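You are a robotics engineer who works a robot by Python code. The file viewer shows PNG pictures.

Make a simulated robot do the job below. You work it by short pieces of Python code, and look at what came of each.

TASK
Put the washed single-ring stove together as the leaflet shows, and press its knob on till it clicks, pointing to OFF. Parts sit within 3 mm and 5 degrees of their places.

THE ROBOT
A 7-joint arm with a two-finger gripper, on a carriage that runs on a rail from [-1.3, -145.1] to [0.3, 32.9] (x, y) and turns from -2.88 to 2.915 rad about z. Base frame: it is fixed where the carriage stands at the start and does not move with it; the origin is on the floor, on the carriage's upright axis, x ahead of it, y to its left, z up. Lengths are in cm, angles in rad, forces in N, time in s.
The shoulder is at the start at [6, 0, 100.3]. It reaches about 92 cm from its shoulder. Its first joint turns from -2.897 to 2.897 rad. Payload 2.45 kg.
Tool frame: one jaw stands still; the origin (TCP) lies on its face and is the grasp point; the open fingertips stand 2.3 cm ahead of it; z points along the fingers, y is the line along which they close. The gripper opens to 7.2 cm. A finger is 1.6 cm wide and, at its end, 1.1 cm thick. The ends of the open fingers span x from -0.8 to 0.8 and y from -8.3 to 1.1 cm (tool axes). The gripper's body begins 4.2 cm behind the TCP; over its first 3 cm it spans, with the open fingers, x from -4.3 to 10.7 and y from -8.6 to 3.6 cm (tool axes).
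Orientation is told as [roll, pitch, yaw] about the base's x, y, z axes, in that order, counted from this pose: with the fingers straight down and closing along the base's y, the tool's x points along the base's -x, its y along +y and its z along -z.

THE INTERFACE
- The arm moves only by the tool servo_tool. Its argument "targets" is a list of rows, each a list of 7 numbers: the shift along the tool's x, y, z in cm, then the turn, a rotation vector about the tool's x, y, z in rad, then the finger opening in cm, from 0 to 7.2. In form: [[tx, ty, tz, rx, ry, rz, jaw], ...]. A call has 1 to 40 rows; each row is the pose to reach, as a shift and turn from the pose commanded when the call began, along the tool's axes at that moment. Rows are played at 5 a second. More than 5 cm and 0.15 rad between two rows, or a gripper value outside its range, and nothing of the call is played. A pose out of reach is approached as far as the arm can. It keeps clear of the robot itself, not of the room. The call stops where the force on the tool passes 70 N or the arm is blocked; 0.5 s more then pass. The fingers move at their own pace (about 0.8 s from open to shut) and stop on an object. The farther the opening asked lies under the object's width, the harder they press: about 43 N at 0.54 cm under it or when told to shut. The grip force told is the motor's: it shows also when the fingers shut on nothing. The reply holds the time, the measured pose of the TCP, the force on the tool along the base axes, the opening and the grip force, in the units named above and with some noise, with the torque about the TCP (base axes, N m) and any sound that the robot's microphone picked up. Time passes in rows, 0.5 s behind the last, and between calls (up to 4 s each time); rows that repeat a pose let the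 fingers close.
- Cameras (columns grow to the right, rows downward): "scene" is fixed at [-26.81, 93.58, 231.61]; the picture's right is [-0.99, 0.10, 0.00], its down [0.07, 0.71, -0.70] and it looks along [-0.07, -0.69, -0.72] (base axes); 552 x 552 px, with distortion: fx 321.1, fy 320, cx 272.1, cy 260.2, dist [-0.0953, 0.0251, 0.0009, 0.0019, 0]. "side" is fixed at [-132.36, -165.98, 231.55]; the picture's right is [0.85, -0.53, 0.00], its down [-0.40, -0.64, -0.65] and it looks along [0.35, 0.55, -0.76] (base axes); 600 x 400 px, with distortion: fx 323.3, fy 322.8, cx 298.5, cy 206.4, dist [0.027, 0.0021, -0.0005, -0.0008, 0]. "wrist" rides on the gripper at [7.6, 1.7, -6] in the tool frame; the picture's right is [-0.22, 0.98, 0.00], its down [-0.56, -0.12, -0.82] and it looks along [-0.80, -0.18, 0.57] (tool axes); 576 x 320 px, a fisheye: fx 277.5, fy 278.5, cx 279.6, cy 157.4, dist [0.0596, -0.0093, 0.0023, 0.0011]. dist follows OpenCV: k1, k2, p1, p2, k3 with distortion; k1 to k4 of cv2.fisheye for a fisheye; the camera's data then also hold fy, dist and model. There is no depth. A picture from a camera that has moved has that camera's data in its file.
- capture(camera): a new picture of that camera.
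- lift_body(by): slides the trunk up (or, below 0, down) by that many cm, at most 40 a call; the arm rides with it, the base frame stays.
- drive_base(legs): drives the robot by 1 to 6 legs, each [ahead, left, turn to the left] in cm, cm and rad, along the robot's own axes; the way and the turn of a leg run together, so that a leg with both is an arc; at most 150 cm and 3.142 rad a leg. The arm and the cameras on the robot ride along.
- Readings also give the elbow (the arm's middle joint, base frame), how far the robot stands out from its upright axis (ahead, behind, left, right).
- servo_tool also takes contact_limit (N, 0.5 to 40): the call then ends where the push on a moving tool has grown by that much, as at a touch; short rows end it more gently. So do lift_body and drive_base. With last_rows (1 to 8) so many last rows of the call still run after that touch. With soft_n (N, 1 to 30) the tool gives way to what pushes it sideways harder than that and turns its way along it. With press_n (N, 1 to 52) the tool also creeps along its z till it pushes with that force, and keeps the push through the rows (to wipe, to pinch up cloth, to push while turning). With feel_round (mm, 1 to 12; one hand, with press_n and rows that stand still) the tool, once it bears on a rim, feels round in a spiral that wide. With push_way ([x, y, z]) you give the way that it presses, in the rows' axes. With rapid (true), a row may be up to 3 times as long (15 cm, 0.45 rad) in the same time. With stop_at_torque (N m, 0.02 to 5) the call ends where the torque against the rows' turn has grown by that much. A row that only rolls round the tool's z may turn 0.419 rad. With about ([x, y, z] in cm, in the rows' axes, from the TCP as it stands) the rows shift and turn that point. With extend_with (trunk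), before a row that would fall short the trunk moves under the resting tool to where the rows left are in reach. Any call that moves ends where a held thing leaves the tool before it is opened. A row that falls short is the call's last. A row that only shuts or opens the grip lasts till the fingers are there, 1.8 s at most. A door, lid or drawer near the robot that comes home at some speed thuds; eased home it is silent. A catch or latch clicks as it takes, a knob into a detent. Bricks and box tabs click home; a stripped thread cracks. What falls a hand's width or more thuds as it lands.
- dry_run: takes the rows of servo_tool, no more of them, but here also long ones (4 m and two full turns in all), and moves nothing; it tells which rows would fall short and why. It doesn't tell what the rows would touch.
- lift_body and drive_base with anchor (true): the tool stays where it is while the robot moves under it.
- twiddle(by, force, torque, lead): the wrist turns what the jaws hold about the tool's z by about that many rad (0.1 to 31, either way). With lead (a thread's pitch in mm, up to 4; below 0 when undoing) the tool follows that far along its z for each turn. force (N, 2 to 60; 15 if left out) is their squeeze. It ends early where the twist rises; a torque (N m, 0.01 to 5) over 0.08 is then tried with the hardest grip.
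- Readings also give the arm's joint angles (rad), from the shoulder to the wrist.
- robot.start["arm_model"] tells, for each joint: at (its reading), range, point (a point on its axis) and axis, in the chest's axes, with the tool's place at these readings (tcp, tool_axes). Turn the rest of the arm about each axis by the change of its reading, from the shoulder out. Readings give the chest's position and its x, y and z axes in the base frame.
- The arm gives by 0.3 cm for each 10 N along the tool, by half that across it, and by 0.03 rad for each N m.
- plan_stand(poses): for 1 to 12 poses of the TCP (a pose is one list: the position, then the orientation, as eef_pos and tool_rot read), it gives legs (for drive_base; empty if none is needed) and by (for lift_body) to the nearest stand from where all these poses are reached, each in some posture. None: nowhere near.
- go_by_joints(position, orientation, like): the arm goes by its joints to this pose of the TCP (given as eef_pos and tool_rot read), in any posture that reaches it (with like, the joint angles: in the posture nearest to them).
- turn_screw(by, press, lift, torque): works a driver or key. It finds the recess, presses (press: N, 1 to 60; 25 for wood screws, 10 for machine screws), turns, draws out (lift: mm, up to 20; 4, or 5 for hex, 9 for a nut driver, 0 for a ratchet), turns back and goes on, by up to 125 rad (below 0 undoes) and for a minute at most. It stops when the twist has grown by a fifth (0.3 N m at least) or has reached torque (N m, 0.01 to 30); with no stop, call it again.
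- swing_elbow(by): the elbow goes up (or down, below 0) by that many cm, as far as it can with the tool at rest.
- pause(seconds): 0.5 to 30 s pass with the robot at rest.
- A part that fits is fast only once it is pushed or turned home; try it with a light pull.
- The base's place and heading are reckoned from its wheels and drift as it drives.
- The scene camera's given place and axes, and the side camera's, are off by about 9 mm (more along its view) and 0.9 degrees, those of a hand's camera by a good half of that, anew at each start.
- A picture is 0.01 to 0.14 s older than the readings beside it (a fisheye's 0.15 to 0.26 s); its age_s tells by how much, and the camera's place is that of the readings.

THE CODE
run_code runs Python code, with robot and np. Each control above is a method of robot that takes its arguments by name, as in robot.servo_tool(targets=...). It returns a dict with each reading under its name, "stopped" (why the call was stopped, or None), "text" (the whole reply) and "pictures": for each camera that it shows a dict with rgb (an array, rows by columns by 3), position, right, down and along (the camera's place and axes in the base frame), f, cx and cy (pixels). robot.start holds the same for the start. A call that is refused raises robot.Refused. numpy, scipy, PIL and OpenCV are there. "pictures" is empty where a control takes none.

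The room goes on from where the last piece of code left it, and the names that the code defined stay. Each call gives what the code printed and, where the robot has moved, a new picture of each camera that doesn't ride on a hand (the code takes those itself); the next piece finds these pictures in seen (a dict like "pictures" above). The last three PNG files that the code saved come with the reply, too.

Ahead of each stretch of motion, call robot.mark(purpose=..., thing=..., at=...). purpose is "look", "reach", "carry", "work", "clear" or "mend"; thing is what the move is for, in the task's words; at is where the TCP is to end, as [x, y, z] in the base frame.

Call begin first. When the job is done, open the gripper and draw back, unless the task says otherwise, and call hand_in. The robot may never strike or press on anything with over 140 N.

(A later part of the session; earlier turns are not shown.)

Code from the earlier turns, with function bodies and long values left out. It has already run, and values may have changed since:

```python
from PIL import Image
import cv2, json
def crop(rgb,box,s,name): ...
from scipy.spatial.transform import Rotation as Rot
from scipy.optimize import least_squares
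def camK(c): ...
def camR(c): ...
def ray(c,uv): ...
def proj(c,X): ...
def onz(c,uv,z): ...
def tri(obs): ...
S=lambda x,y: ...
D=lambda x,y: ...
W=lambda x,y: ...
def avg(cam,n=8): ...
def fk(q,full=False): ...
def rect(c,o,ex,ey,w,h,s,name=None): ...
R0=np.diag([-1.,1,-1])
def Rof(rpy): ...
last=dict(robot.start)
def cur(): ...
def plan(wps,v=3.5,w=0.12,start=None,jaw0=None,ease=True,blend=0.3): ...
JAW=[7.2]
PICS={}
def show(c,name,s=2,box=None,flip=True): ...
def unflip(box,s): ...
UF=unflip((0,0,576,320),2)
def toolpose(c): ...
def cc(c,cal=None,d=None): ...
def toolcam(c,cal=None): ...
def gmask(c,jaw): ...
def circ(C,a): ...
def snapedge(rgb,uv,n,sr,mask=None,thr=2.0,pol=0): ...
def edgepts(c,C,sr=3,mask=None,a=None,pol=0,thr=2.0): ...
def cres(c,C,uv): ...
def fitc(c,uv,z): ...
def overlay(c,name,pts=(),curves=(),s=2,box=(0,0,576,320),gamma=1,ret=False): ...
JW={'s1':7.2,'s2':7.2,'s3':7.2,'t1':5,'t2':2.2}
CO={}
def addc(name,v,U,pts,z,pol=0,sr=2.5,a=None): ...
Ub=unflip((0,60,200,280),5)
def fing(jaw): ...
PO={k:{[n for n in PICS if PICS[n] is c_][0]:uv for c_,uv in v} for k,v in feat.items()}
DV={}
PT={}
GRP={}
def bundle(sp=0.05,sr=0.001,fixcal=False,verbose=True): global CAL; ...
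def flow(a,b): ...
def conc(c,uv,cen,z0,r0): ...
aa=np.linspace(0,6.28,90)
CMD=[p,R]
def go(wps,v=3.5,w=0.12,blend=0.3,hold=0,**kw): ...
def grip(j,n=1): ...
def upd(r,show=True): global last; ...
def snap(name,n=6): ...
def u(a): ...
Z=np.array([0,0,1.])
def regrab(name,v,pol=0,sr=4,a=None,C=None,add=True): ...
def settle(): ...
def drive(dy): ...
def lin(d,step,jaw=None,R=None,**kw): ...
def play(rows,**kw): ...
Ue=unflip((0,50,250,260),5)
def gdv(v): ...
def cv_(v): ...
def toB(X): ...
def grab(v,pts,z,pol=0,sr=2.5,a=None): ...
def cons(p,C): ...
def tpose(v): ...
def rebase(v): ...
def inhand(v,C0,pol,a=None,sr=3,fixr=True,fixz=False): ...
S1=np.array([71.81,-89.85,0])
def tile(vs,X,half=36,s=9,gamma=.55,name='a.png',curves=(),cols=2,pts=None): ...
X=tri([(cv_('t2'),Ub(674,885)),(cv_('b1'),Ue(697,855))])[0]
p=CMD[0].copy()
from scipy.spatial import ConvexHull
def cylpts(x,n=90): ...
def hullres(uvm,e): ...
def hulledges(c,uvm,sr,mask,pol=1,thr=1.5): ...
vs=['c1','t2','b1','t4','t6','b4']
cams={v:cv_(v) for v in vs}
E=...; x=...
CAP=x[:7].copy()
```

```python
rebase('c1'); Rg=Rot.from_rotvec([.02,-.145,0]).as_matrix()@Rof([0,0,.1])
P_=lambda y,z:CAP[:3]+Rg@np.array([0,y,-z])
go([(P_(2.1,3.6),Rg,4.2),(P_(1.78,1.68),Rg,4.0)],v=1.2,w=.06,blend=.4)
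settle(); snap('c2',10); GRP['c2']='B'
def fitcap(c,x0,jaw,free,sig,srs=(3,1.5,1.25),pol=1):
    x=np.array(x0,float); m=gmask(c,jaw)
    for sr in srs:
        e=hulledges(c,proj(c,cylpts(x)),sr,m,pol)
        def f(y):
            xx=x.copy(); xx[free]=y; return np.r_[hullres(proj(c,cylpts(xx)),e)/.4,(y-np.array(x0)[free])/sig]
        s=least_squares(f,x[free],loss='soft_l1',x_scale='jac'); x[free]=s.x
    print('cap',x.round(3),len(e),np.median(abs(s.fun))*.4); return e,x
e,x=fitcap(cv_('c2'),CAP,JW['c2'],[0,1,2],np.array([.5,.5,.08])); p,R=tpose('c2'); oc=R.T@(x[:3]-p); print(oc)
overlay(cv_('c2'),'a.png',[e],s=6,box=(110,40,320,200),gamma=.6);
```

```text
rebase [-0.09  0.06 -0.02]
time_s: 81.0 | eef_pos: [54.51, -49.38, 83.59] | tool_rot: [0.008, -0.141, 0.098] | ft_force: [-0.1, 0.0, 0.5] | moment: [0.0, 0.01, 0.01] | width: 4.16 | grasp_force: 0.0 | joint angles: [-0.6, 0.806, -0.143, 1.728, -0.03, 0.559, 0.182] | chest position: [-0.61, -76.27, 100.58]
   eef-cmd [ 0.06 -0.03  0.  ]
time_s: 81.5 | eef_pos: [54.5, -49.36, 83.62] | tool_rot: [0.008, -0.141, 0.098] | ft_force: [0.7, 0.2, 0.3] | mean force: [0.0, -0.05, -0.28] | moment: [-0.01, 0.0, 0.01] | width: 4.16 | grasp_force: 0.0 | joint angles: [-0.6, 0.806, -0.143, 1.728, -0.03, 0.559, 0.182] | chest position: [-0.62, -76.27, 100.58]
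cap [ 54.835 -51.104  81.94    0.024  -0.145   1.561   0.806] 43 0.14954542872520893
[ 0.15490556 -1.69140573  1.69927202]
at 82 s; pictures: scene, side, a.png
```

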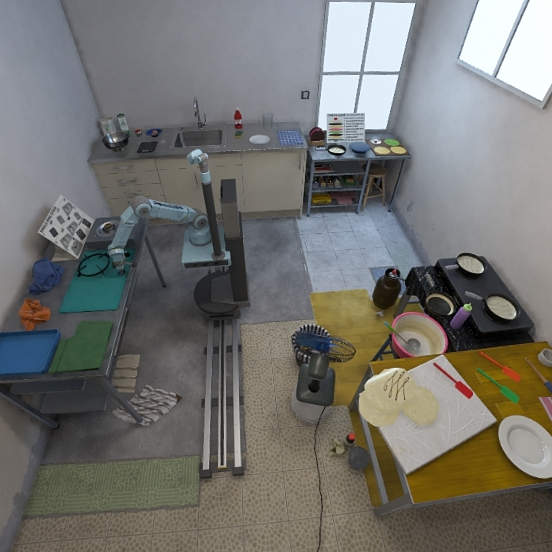

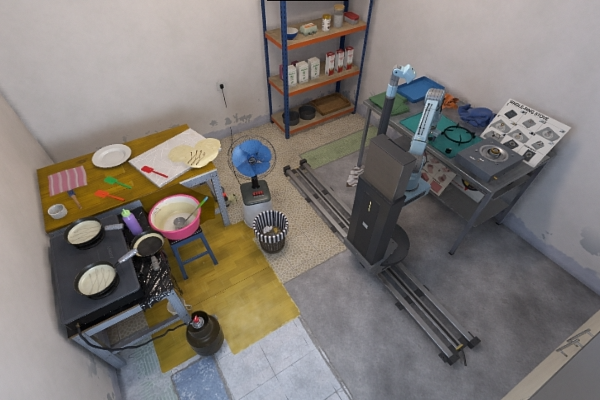

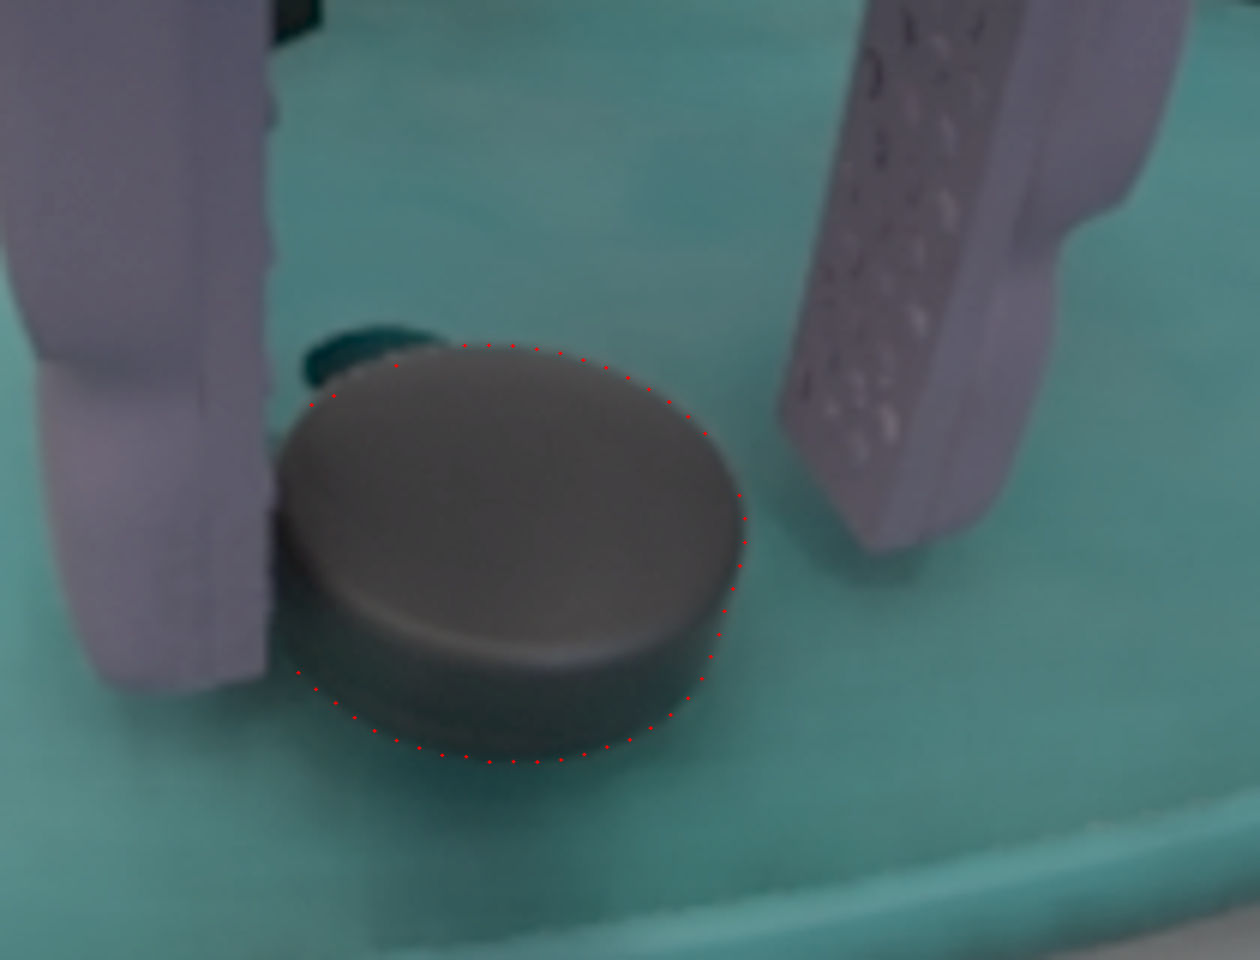

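```python
play([[.1,-.1,0,0,0,0,3.5],[.1,-.1,0,0,0,0,2.65],[.1,-.1,0,0,0,0,2.65]])
snap('c3'); GRP['c3']='B'; assert 2.85<last['width']<3.25
Rl=Rof([0,0,.1]); tp=S1+Rl@np.array([0,1.53,0])
robot.mark(purpose='carry',thing='burner cap',at=list(tp+Z*92.6))
p=CMD[0].copy()
go([(p+Z*8+[-.6,0,0],Rof([0,-.08,.1]),2.65),([61,-66,95.8],Rl,2.65),(tp+Z*95.8,Rl,2.65)],v=3.8,blend=.5)
settle(); snap('c4',10); GRP['c4']='B'
a=overlay(cv_('c3'),None,s=4,box=(140,0,320,200),gamma=.6); b=overlay(cv_('c4'),None,s=4,box=(140,0,320,200),gamma=.6); Image.fromarray(np.hstack([a,b])).save('a.png'); show(PICS['c4'],'b.png')
```

```text
time_s: 82.6 | eef_pos: [54.35, -49.55, 83.67] | tool_rot: [0.008, -0.141, 0.098] | ft_force: [0.1, 0.2, 0.0] | mean force: [0.13, 0.18, -0.14] | moment: [0.03, 0.04, 0.02] | width: 2.98 | grasp_force: 26.8 | joint angles: [-0.599, 0.805, -0.141, 1.735, -0.028, 0.553, 0.183] | chest position: [-0.62, -76.27, 100.58]
   eef-cmd [-0.01 -0.09  0.1 ]
time_s: 86.3 | eef_pos: [71.53, -88.31, 95.83] | tool_rot: [0.0, 0.005, 0.098] | ft_force: [0.0, 0.4, -0.5] | moment: [0.0, 0.01, -0.03] | width: 2.98 | grasp_force: 27.0 | joint angles: [0.133, 0.965, -0.148, 0.932, -0.307, 1.494, -0.777] | chest position: [-0.62, -76.27, 100.57]
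   eef-cmd [-0.13  0.02  0.03]
time_s: 86.8 | eef_pos: [71.53, -88.33, 95.82] | tool_rot: [0.0, 0.005, 0.098] | ft_force: [0.2, 0.0, -0.4] | mean force: [0.11, 0.1, -0.3] | moment: [0.02, -0.04, 0.02] | width: 2.98 | grasp_force: 27.1 | joint angles: [0.133, 0.965, -0.148, 0.932, -0.305, 1.492, -0.777] | chest position: [-0.62, -76.27, 100.57]
at 87 s; pictures: scene, side, a.png, b.png
```

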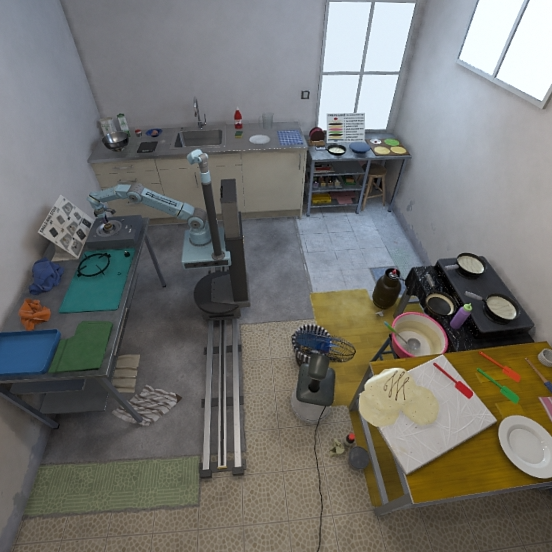

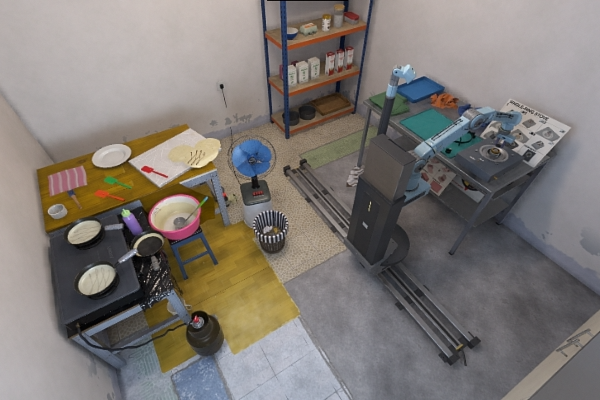

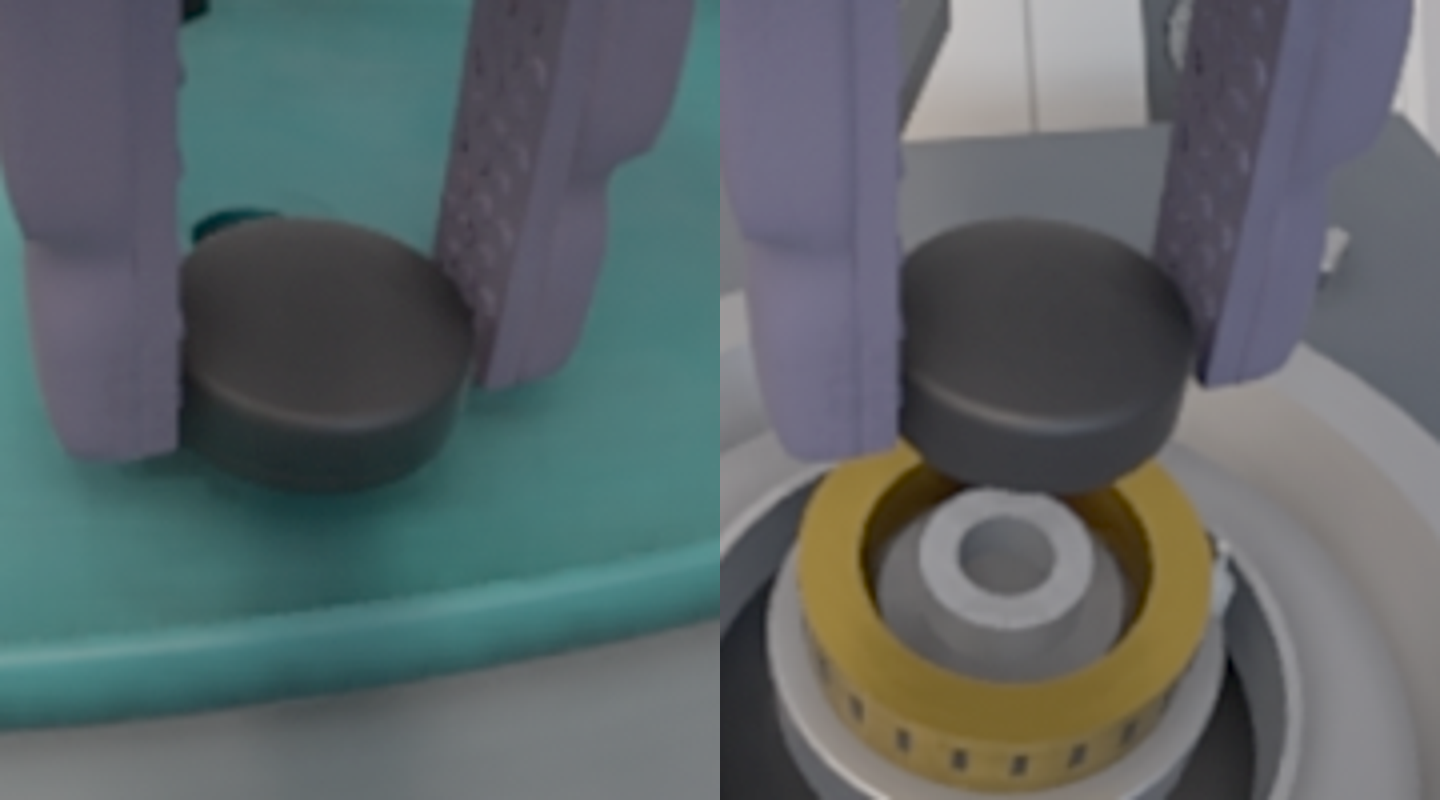

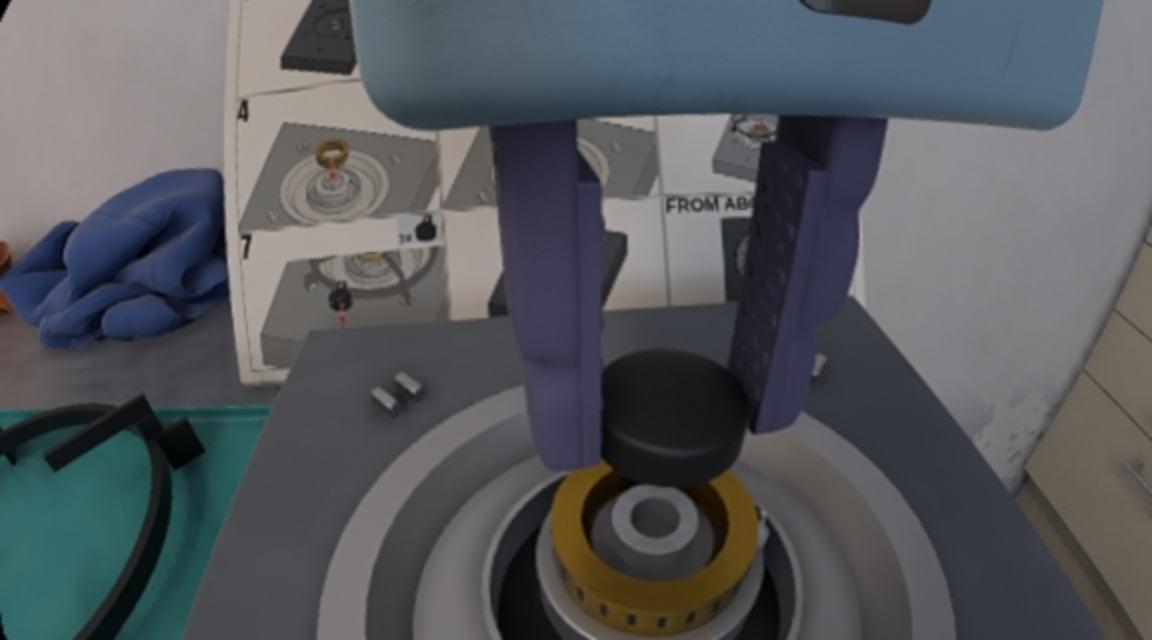

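```python
def upcam(v):
    tc=toolcam(PICS[v])
    for k in('position','right','down','along'): tc[k]=R0@tc[k]
    return tc
x0=np.array([-.05,-1.5,-1.7,0,0,1.55,.8])
for v in('c2','c3','c4'):
    xx=x0.copy(); 
    if v=='c2': xx[1]=-1.69
    e,x=fitcap(upcam(v),xx,JW[v],[0,1,2],np.array([.5,.5,.06]))
    e,x=fitcap(upcam(v),xx,JW[v],[0,1,2,3,4],np.array([.5,.5,.06,.02,.1]))
e2,C2=regrab('bhS','c4',1,3,C=[S1[0],S1[1],90.15,.6]);e3,C3=regrab('colS','c4',1,2.5,a=np.r_[np.arange(50,130,3.),np.arange(215,300,3.)]);e4,_=regrab('trayS','c4',-1,3,a=np.r_[np.arange(20,100,3.),np.arange(240,320,3.)])
regrab('bhS','r5',1,3);regrab('bhS','r6',1,3);regrab('bhS','b8',1,3);regrab('colS','r5',1,2.5,a=np.arange(30,220,3.));regrab('colS','r6',1,2.5,a=np.arange(30,220,3.));regrab('trayS','r5',-1,3);regrab('trayS','r6',-1,3)
PO['fl1']['c4']=UF(385,398);PO['fl2']['c4']=UF(408,382);PO['cFL']['c4']=UF(311,330)
bundle(sp=.1,sr=.002,verbose=False)
p,R=tpose('c4'); print(p+R@np.array([0,-1.5,3.1]))
overlay(cv_('c4'),'a.png',[e,e2,e3],s=6,box=(130,0,340,170),gamma=.6);
```

```text
cap [-0.207 -1.669 -1.65   0.     0.     1.55   0.8  ] 45 0.139632688770849
cap [-0.159 -1.699 -1.717 -0.014 -0.014  1.55   0.8  ] 46 0.21532664365389564
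cap [-0.1   -1.48  -1.544  0.     0.     1.55   0.8  ] 27 0.15208906660457444
cap [ 0.028 -1.55  -1.708 -0.057 -0.02   1.55   0.8  ] 26 0.12530464957768572
cap [-0.128 -1.445 -1.494  0.     0.     1.55   0.8  ] 23 0.10621693871121352
cap [-0.05  -1.51  -1.597  0.02  -0.031  1.55   0.8  ] 23 0.10578996230004378
bhS c4 [ 71.8  -89.9   90.15   0.61] 72 0.1
colS c4 [ 71.62 -89.74  87.81   4.19] 41 0.3
trayS c4 [ 71.61 -89.73  87.66   9.  ] 45 0.1
bhS r5 [ 71.83 -89.93  90.15   0.61] 72 0.11
bhS r6 [ 71.79 -89.85  90.15   0.61] 72 0.09
bhS b8 [ 71.84 -89.87  90.15   0.61] 28 0.08
colS r5 [ 71.64 -89.76  87.81   4.2 ] 42 0.13
colS r6 [ 71.6  -89.68  87.81   4.19] 50 0.16
trayS r5 [ 71.64 -89.76  87.66   9.04] 37 0.09
trayS r6 [ 71.6  -89.68  87.66   9.01] 38 0.13
cal [-0.1259 -0.0135  0.3474 -0.0022 -0.0128 -0.0041] [ 0.068 -0.007] sd [0.0374 0.0229 0.0555 0.0008 0.0009 0.0014] {'B': array([ 0.11460297, -0.01609879,  0.00013759])}
{'cal': 0.91, 'd': 0.88, 'g': 0.66, 'f': 1.08, 'ign': 0.7, 'ignb': 0.27, 'nl1': 0.53, 'nl2': 0.42, 'nr1': 0.53, 'nr2': 0.72, 'fl1': 0.38, 'fl2': 0.78, 'fr1': 0.74, 'fr2': 1.02, 'cFR': 1.03, 'cFL': 0.48, 'cNLb': 0.13, 'kw1': 0.43, 'kw2': 0.43, 'spb': 0.47, 'lfBL': 1.04, 'lfk': 0.36, 'lfr': 0.32, 'g1': 0.17, 'g2': 0.44, 'g3': 0.93, 'cNL': 0.75, 'gf': 0.38, 'spt': 0.54, 'cNR': 0.51, 'n1': 0.69, 'n2': 0.98, 'n3': 0.52, 'n4': 0.06, 'well:s1': 0.23, 'well:s2': 0.34, 'well:t1': 0.25, 'sock:s2': 0.15, 'sock:t1': 0.51, 'sock:p1': 0.14, 'sock:p2': 0.15, 'sock:p4': 0.21, 'sock:b5': 0.12, 'socki:s2': 0.28, 'socki:p1': 0.1, 'socki:p2': 0.17, 'socki:b5': 0.12, 'trayo:t1': 0.22, 'trayo:t2': 0.15, 'trayi:t1': 0.26, 'trayi:t2': 0.14, 'trayi2:t3': 0.19, 'trayo2:t3': 0.16, 'trayi3:t4': 0.13, 'trayo3:t4': 0.11, 'trayS:p4': 0.18, 'trayS:b5': 0.15, 'trayS:b6': 0.17, 'trayS:b8':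 0.14, 'trayS:r4': 0.13, 'trayS:c4': 0.14, 'trayS:r5': 0.12, 'trayS:r6': 0.17, 'bd:b1': 0.19, 'bd:b2': 0.22, 'bh:b1': 0.1, 'bh:b2': 0.12, 'bh:b3': 0.13, 'ro:b1': 0.16, 'ro:b2': 0.26, 'ri:b1': 0.15, 'ri:b2': 0.13, 'ri:b3': 0.16, 'colS:p4': 0.12, 'colS:b5': 0.23, 'colS:b6': 0.15, 'colS:b8': 0.15, 'colS:r4': 0.19, 'colS:c4': 0.22, 'colS:r5': 0.16, 'colS:r6': 0.2, 'bdS:b8': 0.31, 'bdS:r4': 0.24, 'bhS:c4': 0.13, 'bhS:r5': 0.15, 'bhS:r6': 0.11, 'bhS:b8': 0.14, 'con': 0.42}
well [ 71.77 -89.81  87.41   7.99]
sock [ 71.78 -89.81  87.38   1.91]
socki [ 71.78 -89.82  87.38   1.33]
trayo [ 74.92 -35.02  81.94   8.98]
trayi [ 74.9  -35.01  82.09   4.15]
trayi2 [ 71.98 -32.36  82.09   4.16]
trayo2 [ 71.98 -32.36  81.94   8.98]
trayi3 [ 71.47 -31.85  82.09   4.17]
trayo3 [ 71.5  -31.86  81.93   8.98]
trayS [ 71.66 -89.71  87.66   8.98]
bd [ 54.74 -29.38  83.19   2.97]
bh [ 54.74 -29.38  84.61   0.6 ]
ro [ 59.35 -36.94  81.81   2.57]
ri [ 59.35 -36.94  81.81   1.79]
colS [ 71.65 -89.72  87.81   4.17]
bdS [ 71.83 -89.9   88.67   3.01]
bhS [ 71.84 -89.88  90.15   0.6 ]
[ 71.79315823 -89.86323506  92.64813018]
at 87 s; pictures: a.png
```

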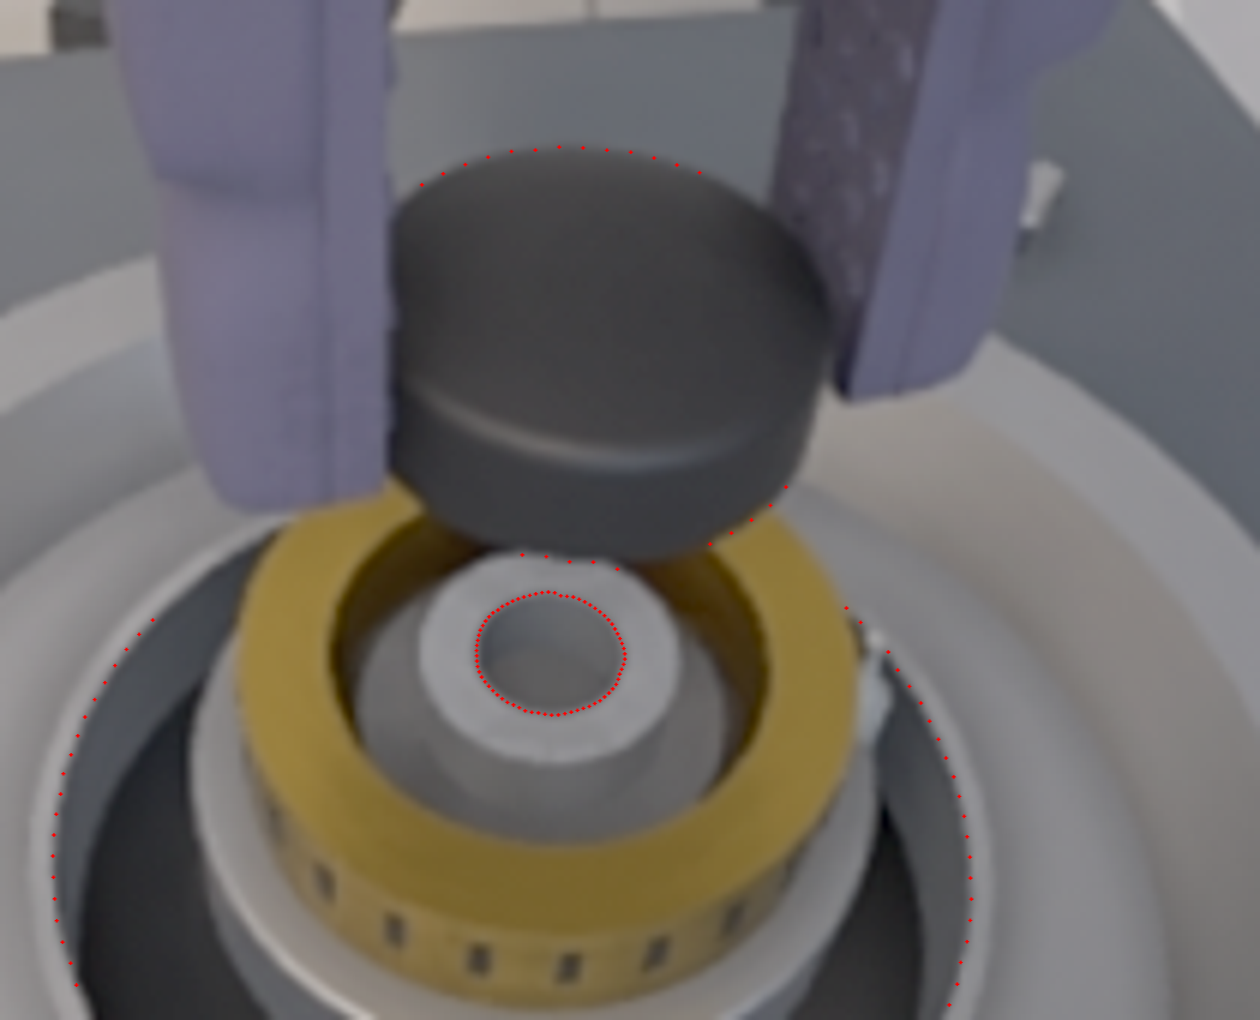

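```python
offc=np.array([.05,-1.49,3.0]); H=CO['bhS']['C'][:3].copy(); dl=H-(p+R@offc)
rebase('c4'); q=CMD[0]+[dl[0],dl[1],0]
go([([q[0],q[1],94.8],CMD[1],2.65),([q[0],q[1],93.5],CMD[1],2.65)],v=1.0)
settle(); snap('c5'); GRP['c5']='B'
def localize(v,circs,pts=()):
    DV.pop(v,None); d0=gdv(v); d=d0.copy()
    for sr in (3,1.25):
        c=cc(PICS[v],None,d); m=gmask(c,JW[v]); E=[(CO[k]['C'],edgepts(c,CO[k]['C'],sr,m,a,pol)) for k,pol,a in circs]
        def f(d):
            c=cc(PICS[v],None,d); return np.concatenate([cres(c,C,e)/.5 for C,e in E if len(e)]+[(proj(c,PT[k])[0]-uv)/.5 for k,uv in pts]+[(d-d0)/np.r_[[.1]*3,[.002]*3]])
        s=least_squares(f,d,loss='soft_l1',x_scale='jac'); d=s.x
    DV[v]=d; print('loc',(d-d0).round(4),np.median(abs(s.fun))*.5); return [e for _,e in E]
cl=[('colS',1,np.r_[np.arange(70,290,3.)]),('trayS',-1,np.r_[np.arange(20,100,3.),np.arange(240,350,3.)])]
es=localize('c5',cl); p,R=tpose('c5'); print(H-(p+R@offc))
overlay(cv_('c5'),'a.png',es);
```

```text
rebase [ 0.   -0.04 -0.05]
time_s: 88.3 | eef_pos: [71.67, -88.38, 93.51] | tool_rot: [0.0, 0.005, 0.098] | ft_force: [0.6, 0.4, -0.5] | moment: [0.02, 0.04, 0.01] | width: 2.98 | grasp_force: 28.0 | joint angles: [0.134, 0.988, -0.143, 0.955, -0.286, 1.436, -0.756] | chest position: [-0.62, -76.27, 100.57]
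   eef-cmd [-0.08  0.01  0.01]
time_s: 88.8 | eef_pos: [71.67, -88.38, 93.53] | tool_rot: [0.0, 0.005, 0.098] | ft_force: [-0.5, 0.0, -0.4] | mean force: [0.06, 0.2, -0.44] | moment: [0.0, 0.0, 0.02] | width: 2.98 | grasp_force: 27.3 | joint angles: [0.134, 0.988, -0.143, 0.955, -0.286, 1.436, -0.756] | chest position: [-0.62, -76.27, 100.57]
loc [ 0.038   0.0363  0.017  -0.0002 -0.0007  0.    ] 0.08003485950853298
[-0.02736567  0.00318232 -0.36714211]
at 89 s; pictures: scene, side, a.png
```

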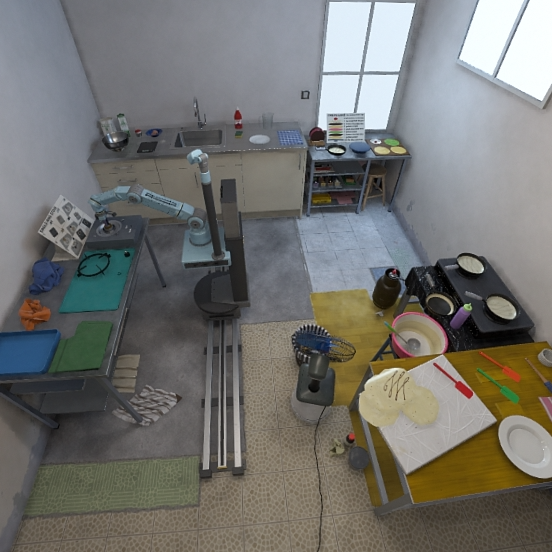

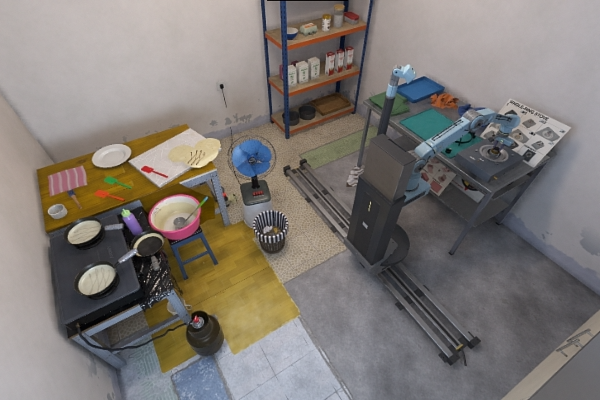

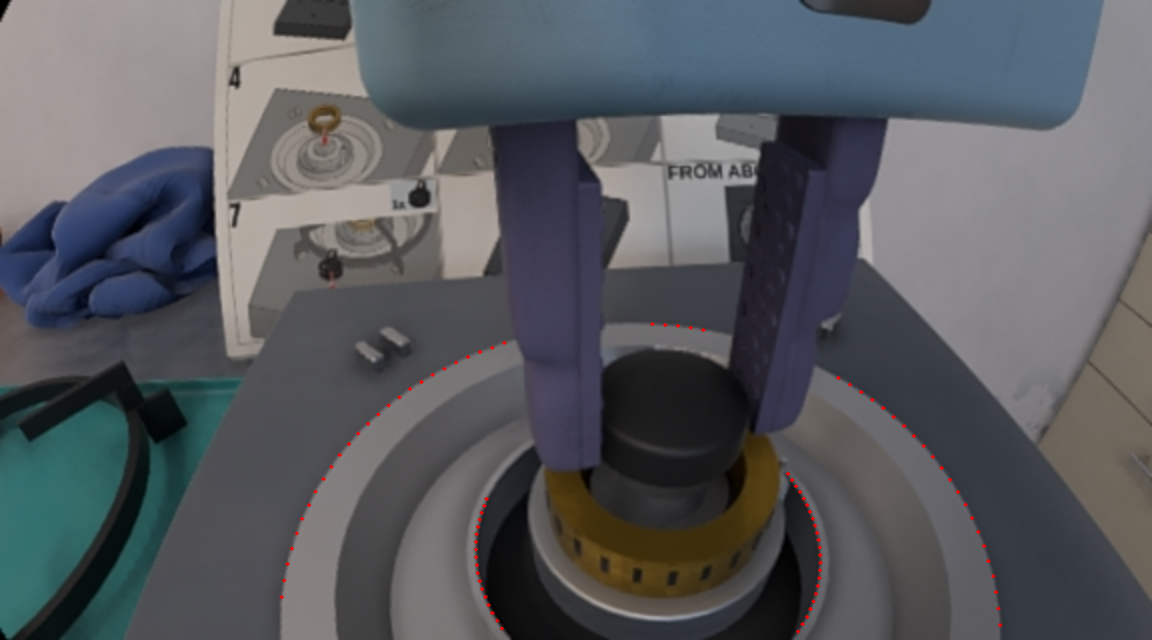

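```python
lin([0,0,-1.25],0.14,contact_limit=4)
snap('c6'); GRP['c6']='B'; es=localize('c6',cl); p,R=tpose('c6'); print(p,H-(p+R@offc))
overlay(cv_('c6'),'a.png',s=6,box=(130,0,340,170),gamma=.6);
```

```text
time_s: 89.9 | eef_pos: [71.82, -88.39, 93.28] | tool_rot: [0.0, 0.005, 0.098] | ft_force: [-0.7, 0.5, 1.2] | moment: [-0.03, 0.01, -0.01] | width: 2.98 | grasp_force: 27.2 | joint angles: [0.134, 0.993, -0.143, 0.949, -0.286, 1.435, -0.756] | chest position: [-0.63, -76.27, 100.57] | stopped in row 3: the force on the tool changed by as much as was asked; the commanded pose now lies on the row's line, as far along as the tool got
   eef-cmd [ 0.07 -0.   -0.05]
loc [-0.0153  0.0335 -0.047   0.0002  0.0004 -0.    ] 0.08128545161374494
[ 71.85762016 -88.40339916  93.28629427] [-0.10290332  0.01622723 -0.13568682]
at 90 s; pictures: scene, side, a.png
```

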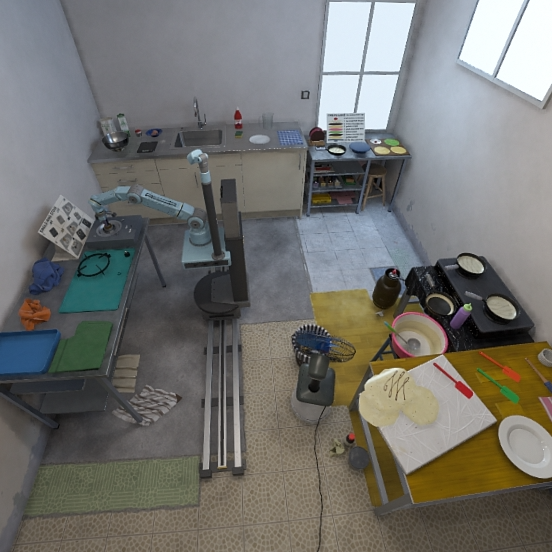

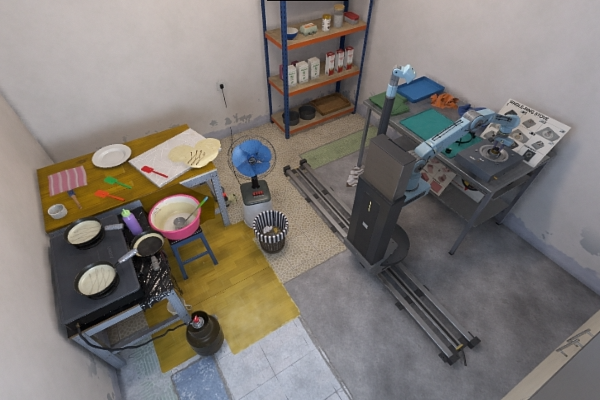

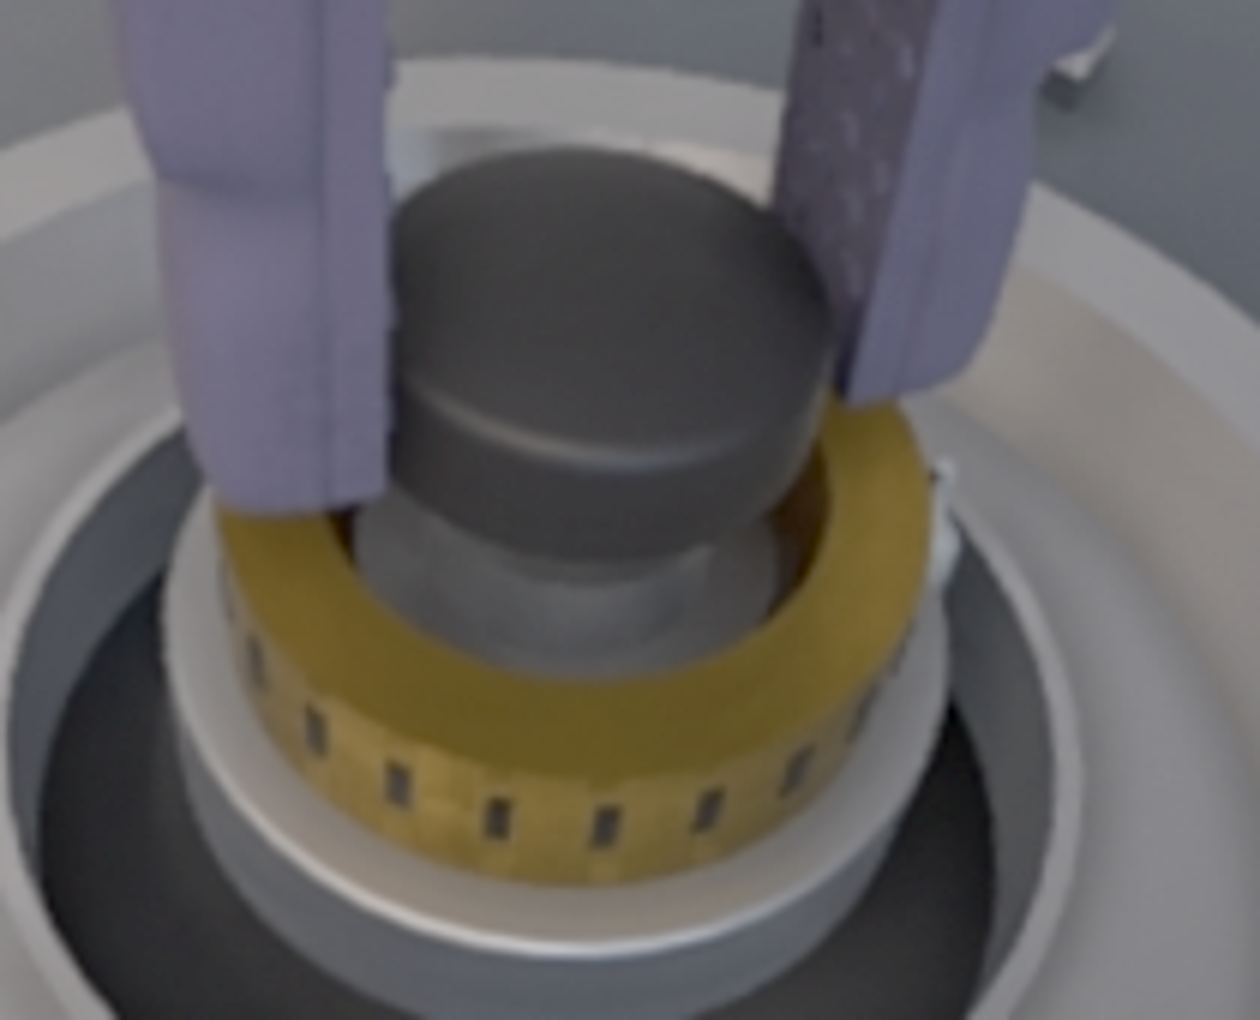

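```python
def wrows(L,j=None): return [[*map(float,CMD[1].T@np.array(d,float)),0,0,0,JAW[0] if j is None else j] for d in L]
play(wrows([[-.1,.01,.06],[-.19,.02,.03]]+[[-.19,.02,-.13*(i+1)] for i in range(8)]),contact_limit=4)
snap('c7'); GRP['c7']='B'; es=localize('c7',cl); p,R=tpose('c7'); print(p,H-(p+R@offc))
overlay(cv_('c7'),'a.png',s=6,box=(130,0,340,170),gamma=.6);
```

```text
time_s: 92.6 | eef_pos: [71.62, -88.4, 92.66] | tool_rot: [0.0, 0.005, 0.098] | ft_force: [-0.5, -0.8, 0.2] | moment: [0.01, -0.04, -0.01] | width: 2.98 | grasp_force: 26.9 | joint angles: [0.134, 0.991, -0.14, 0.976, -0.276, 1.405, -0.745] | chest position: [-0.62, -76.27, 100.57] | stopped in row 10: the force on the tool changed by as much as was asked; the commanded pose now lies on the row's line, as far along as the tool got
   eef-cmd [ 0.06 -0.03  0.01]
loc [-0.0363  0.0291 -0.0057 -0.0007 -0.0005 -0.    ] 0.09359653033971833
[ 71.63018872 -88.38828165  92.63317649] [0.12277697 0.00170491 0.51708722]
at 93 s; pictures: scene, side, a.png
```

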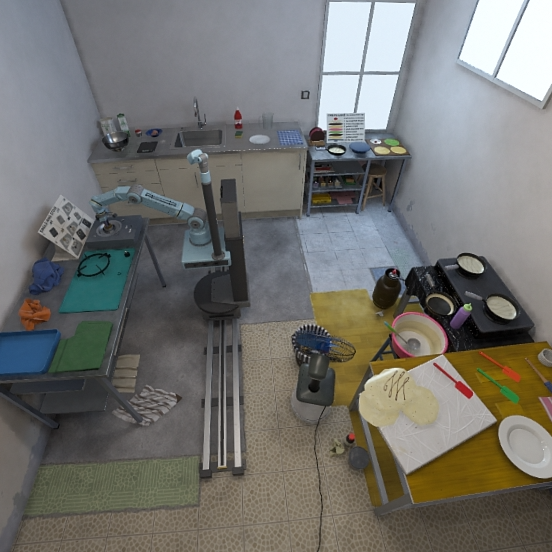

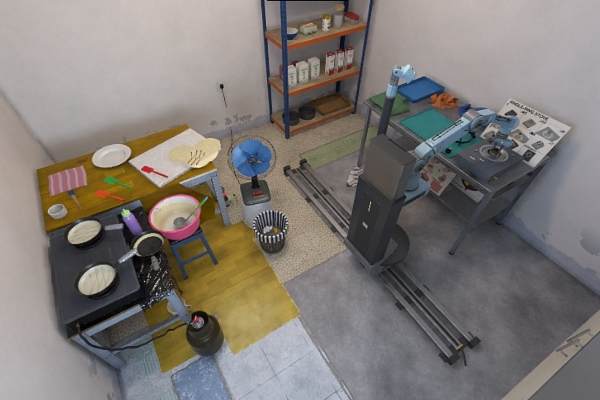

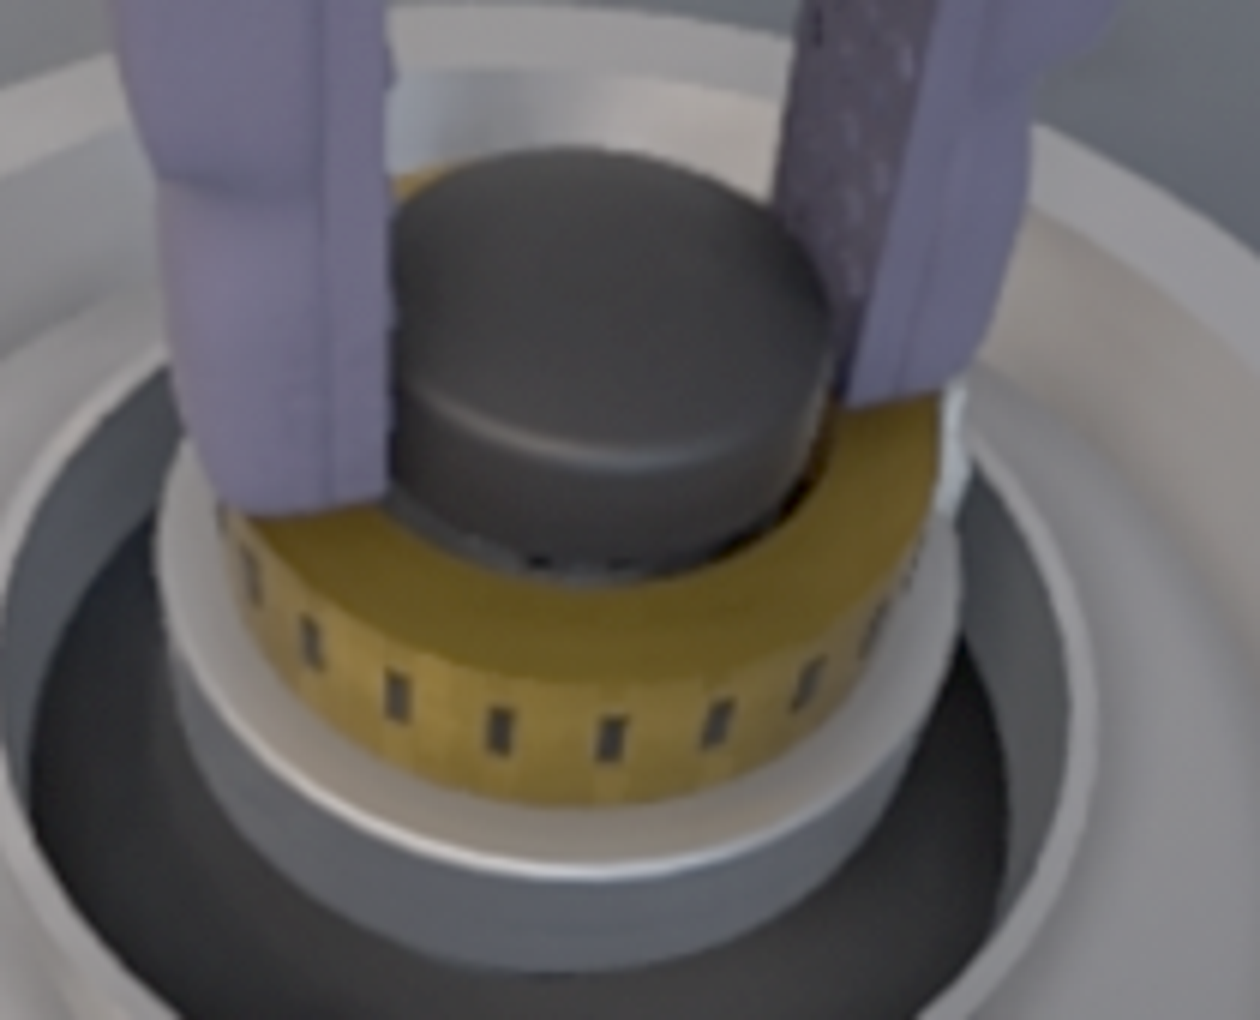

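```python
# pose: x,y,z,rx,ry,yaw ; shape: ring ri,ro,zl,zh ; arm ri,ro,zl,zh,t ; post ri ; foot ri,ro,zh,t
GP=np.array([75.9,-58.95,80.48,0,0,np.radians(44.4)]); GS=np.array([9.75,10.3,1.5,2.55, 4.6,10.8,3.95,4.95,.4, 9.7, 10.3,12.15,2.2,.4])
BE=[(0,1),(2,3),(4,5),(6,7),(0,2),(1,3),(4,6),(5,7),(0,4),(1,5),(2,6),(3,7)]
def gmodel(P,S):
    R=Rot.from_rotvec([P[3],P[4],0]).as_matrix()@Rot.from_euler('z',P[5]).as_matrix(); hulls=[];A=[];T=[]
    for k in range(4):
        Rk=Rot.from_euler('z',k*np.pi/2).as_matrix()
        for (r0,r1,z0,z1,t),ns in(((S[4],S[5],S[6],S[7],S[8]),(2,1,8)),((S[9],S[5],S[2],S[6],S[8]),(3,1,2)),((S[10],S[11],0,S[12],S[13]),(4,1,4))):
            V=np.array([[r,y,z] for r in(r0,r1) for y in(-t/2,t/2) for z in(z0,z1)])@Rk.T; hulls.append(V)
            for j,(a,b) in enumerate(BE):
                n=ns[j//4]
                for f in (np.arange(n)+1)/(n+1): A.append(V[a]+(V[b]-V[a])*f); T.append(V[b]-V[a])
    a=np.linspace(0,2*np.pi,73)
    cs=[circ([0,0,z,r],a) for r in S[:2] for z in S[2:4]]
    for i in range(72): hulls.append(np.vstack([c[i:i+2] for c in cs]))
    for c in cs: A+=list(c[:-1]); T+=list(np.c_[-np.sin(a),np.cos(a),0*a][:-1])
    T=np.array(T); T/=np.linalg.norm(T,axis=1)[:,None]
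    return [P[:3]+h@R.T for h in hulls],P[:3]+np.array(A)@R.T,T@R.T
def siledges(c,model,mask,sr,thr=1.2):
    hulls,A,T=model; K=4; M=np.zeros((320*K,576*K),np.uint8); al=np.array(c['along'])
    for h in hulls:
        if (((h-c['position'])@al)>0.5).all(): cv2.fillConvexPoly(M,cv2.convexHull(((proj(c,h)+.5)*K-.5).round().astype(np.int32)),1)
    uv=proj(c,A); t=proj(c,A+.01*T)-uv; n=np.c_[t[:,1],-t[:,0]]; n/=np.linalg.norm(n,axis=1)[:,None]+1e-12
    ok=(uv[:,0]>5)&(uv[:,0]<570)&(uv[:,1]>5)&(uv[:,1]<314); at=lambda p:M[int(round((p[1]+.5)*K-.5)),int(round((p[0]+.5)*K-.5))]
    g=cv2.cvtColor(c['rgb'],cv2.COLOR_RGB2GRAY); g=np.dstack([g]*3).astype(float); out=[]
    for i in np.where(ok)[0]:
        for sg in(1,-1):
            nn=n[i]*sg
            if at(uv[i]-nn*.7) and at(uv[i]-nn*2.2) and not any(at(uv[i]+nn*d) for d in(.5,1.5,3,4)):
                x0,y0=int(uv[i,0]),int(uv[i,1]); xa,ya=max(0,x0-12),max(0,y0-12)
                e=snapedge(g[ya:y0+13,xa:x0+13],uv[i:i+1]-[xa,ya],nn[None],sr,mask[ya:y0+13,xa:x0+13],thr,1)
                if len(e): out.append(np.r_[i,e[0]+[xa,ya],nn])
    return np.array(out).reshape(-1,5)
def eres(c,A,E): return ((proj(c,A[E[:,0].astype(int)])-E[:,1:3])*E[:,3:]).sum(1)
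def fitgrate(vs,srs=(3,2,1.25)):
    global GP,GS
    x=np.r_[GP[[0,1,2,5]],GS,np.zeros(3*len(vs))]; base={v:cv_(v) for v in vs}; ms={v:gmask(base[v],JW[v]) for v in vs}; S0_=GS.copy()
    un=lambda x:(np.r_[x[:3],0,0,x[3]],x[4:18])
    def cam(x,i): c=dict(base[vs[i]]); c['position']=c['position']+x[18+3*i:21+3*i]; return c
    for sr in srs:
        m=gmodel(*un(x)); E=[siledges(cam(x,i),m,ms[v],sr) for i,v in enumerate(vs)]
        def f(x):
            A=gmodel(*un(x))[1]; return np.concatenate([eres(cam(x,i),A,E[i])/.4 for i in range(len(vs))]+[x[18:]/.05,(x[4:18]-S0_)/.5])
        s=least_squares(f,x,loss='soft_l1',x_scale='jac',max_nfev=12); x=s.x; print([len(e) for e in E],np.median(abs(s.fun))*.4)
    GP,GS=un(x); print(GP[:3].round(2),np.degrees(GP[5]),GS.round(2),x[18:].round(2)); return E
vs=['t1','s1','s2','b1','t3','c4','c1']; E=fitgrate(vs,(3,3,2,1.25))
overlay(cv_('t1'),'a.png',[E[0][:,1:3]],curves=[gmodel(GP,GS)[1]],s=5,box=(150,0,390,190),gamma=.6)
for k in('nl1','nl2','nr1','nr2','fl1','fl2','fr1','fr2'): d=PT[k]-CO['well']['C'][:3]; print(k,PT[k].round(2),np.hypot(*d[:2]).round(2),np.degrees(np.arctan2(d[1],d[0])).round(2))
```

```text
[209, 244, 269, 158, 67, 93, 40] 0.1519922207425426
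[211, 233, 283, 157, 61, 93, 44] 0.12697931137741952
[204, 235, 280, 155, 62, 92, 47] 0.12057688141995292
[202, 235, 279, 154, 64, 91, 47] 0.1202700928888002
[ 75.88 -59.07  80.42] 45.1129770129394 [ 9.49 10.07  1.35  2.51  4.53 10.75  3.99  5.03  0.35  9.69 10.06 12.16  2.45  0.35] [ 0.03 -0.06 -0.02 -0.04  0.03  0.02 -0.    0.03  0.02 -0.04  0.03  0.02 -0.   -0.01 -0.04  0.09 -0.01 -0.02 -0.   -0.03  0.02]
nl1 [ 64.28 -81.42  88.09] 11.25 131.76
nl2 [ 63.48 -82.21  88.09] 11.24 137.5
nr1 [ 64.15 -98.08  88.11] 11.25 -132.67
nr2 [ 63.37 -97.29  88.1 ] 11.25 -138.33
fl1 [ 79.36 -81.51  88.09] 11.24 47.58
fl2 [ 80.17 -82.3   88.1 ] 11.27 41.83
fr1 [ 80.1  -97.47  88.13] 11.31 -42.6
fr2 [ 79.29 -98.23  88.12] 11.29 -48.24
at 93 s; pictures: a.png
```

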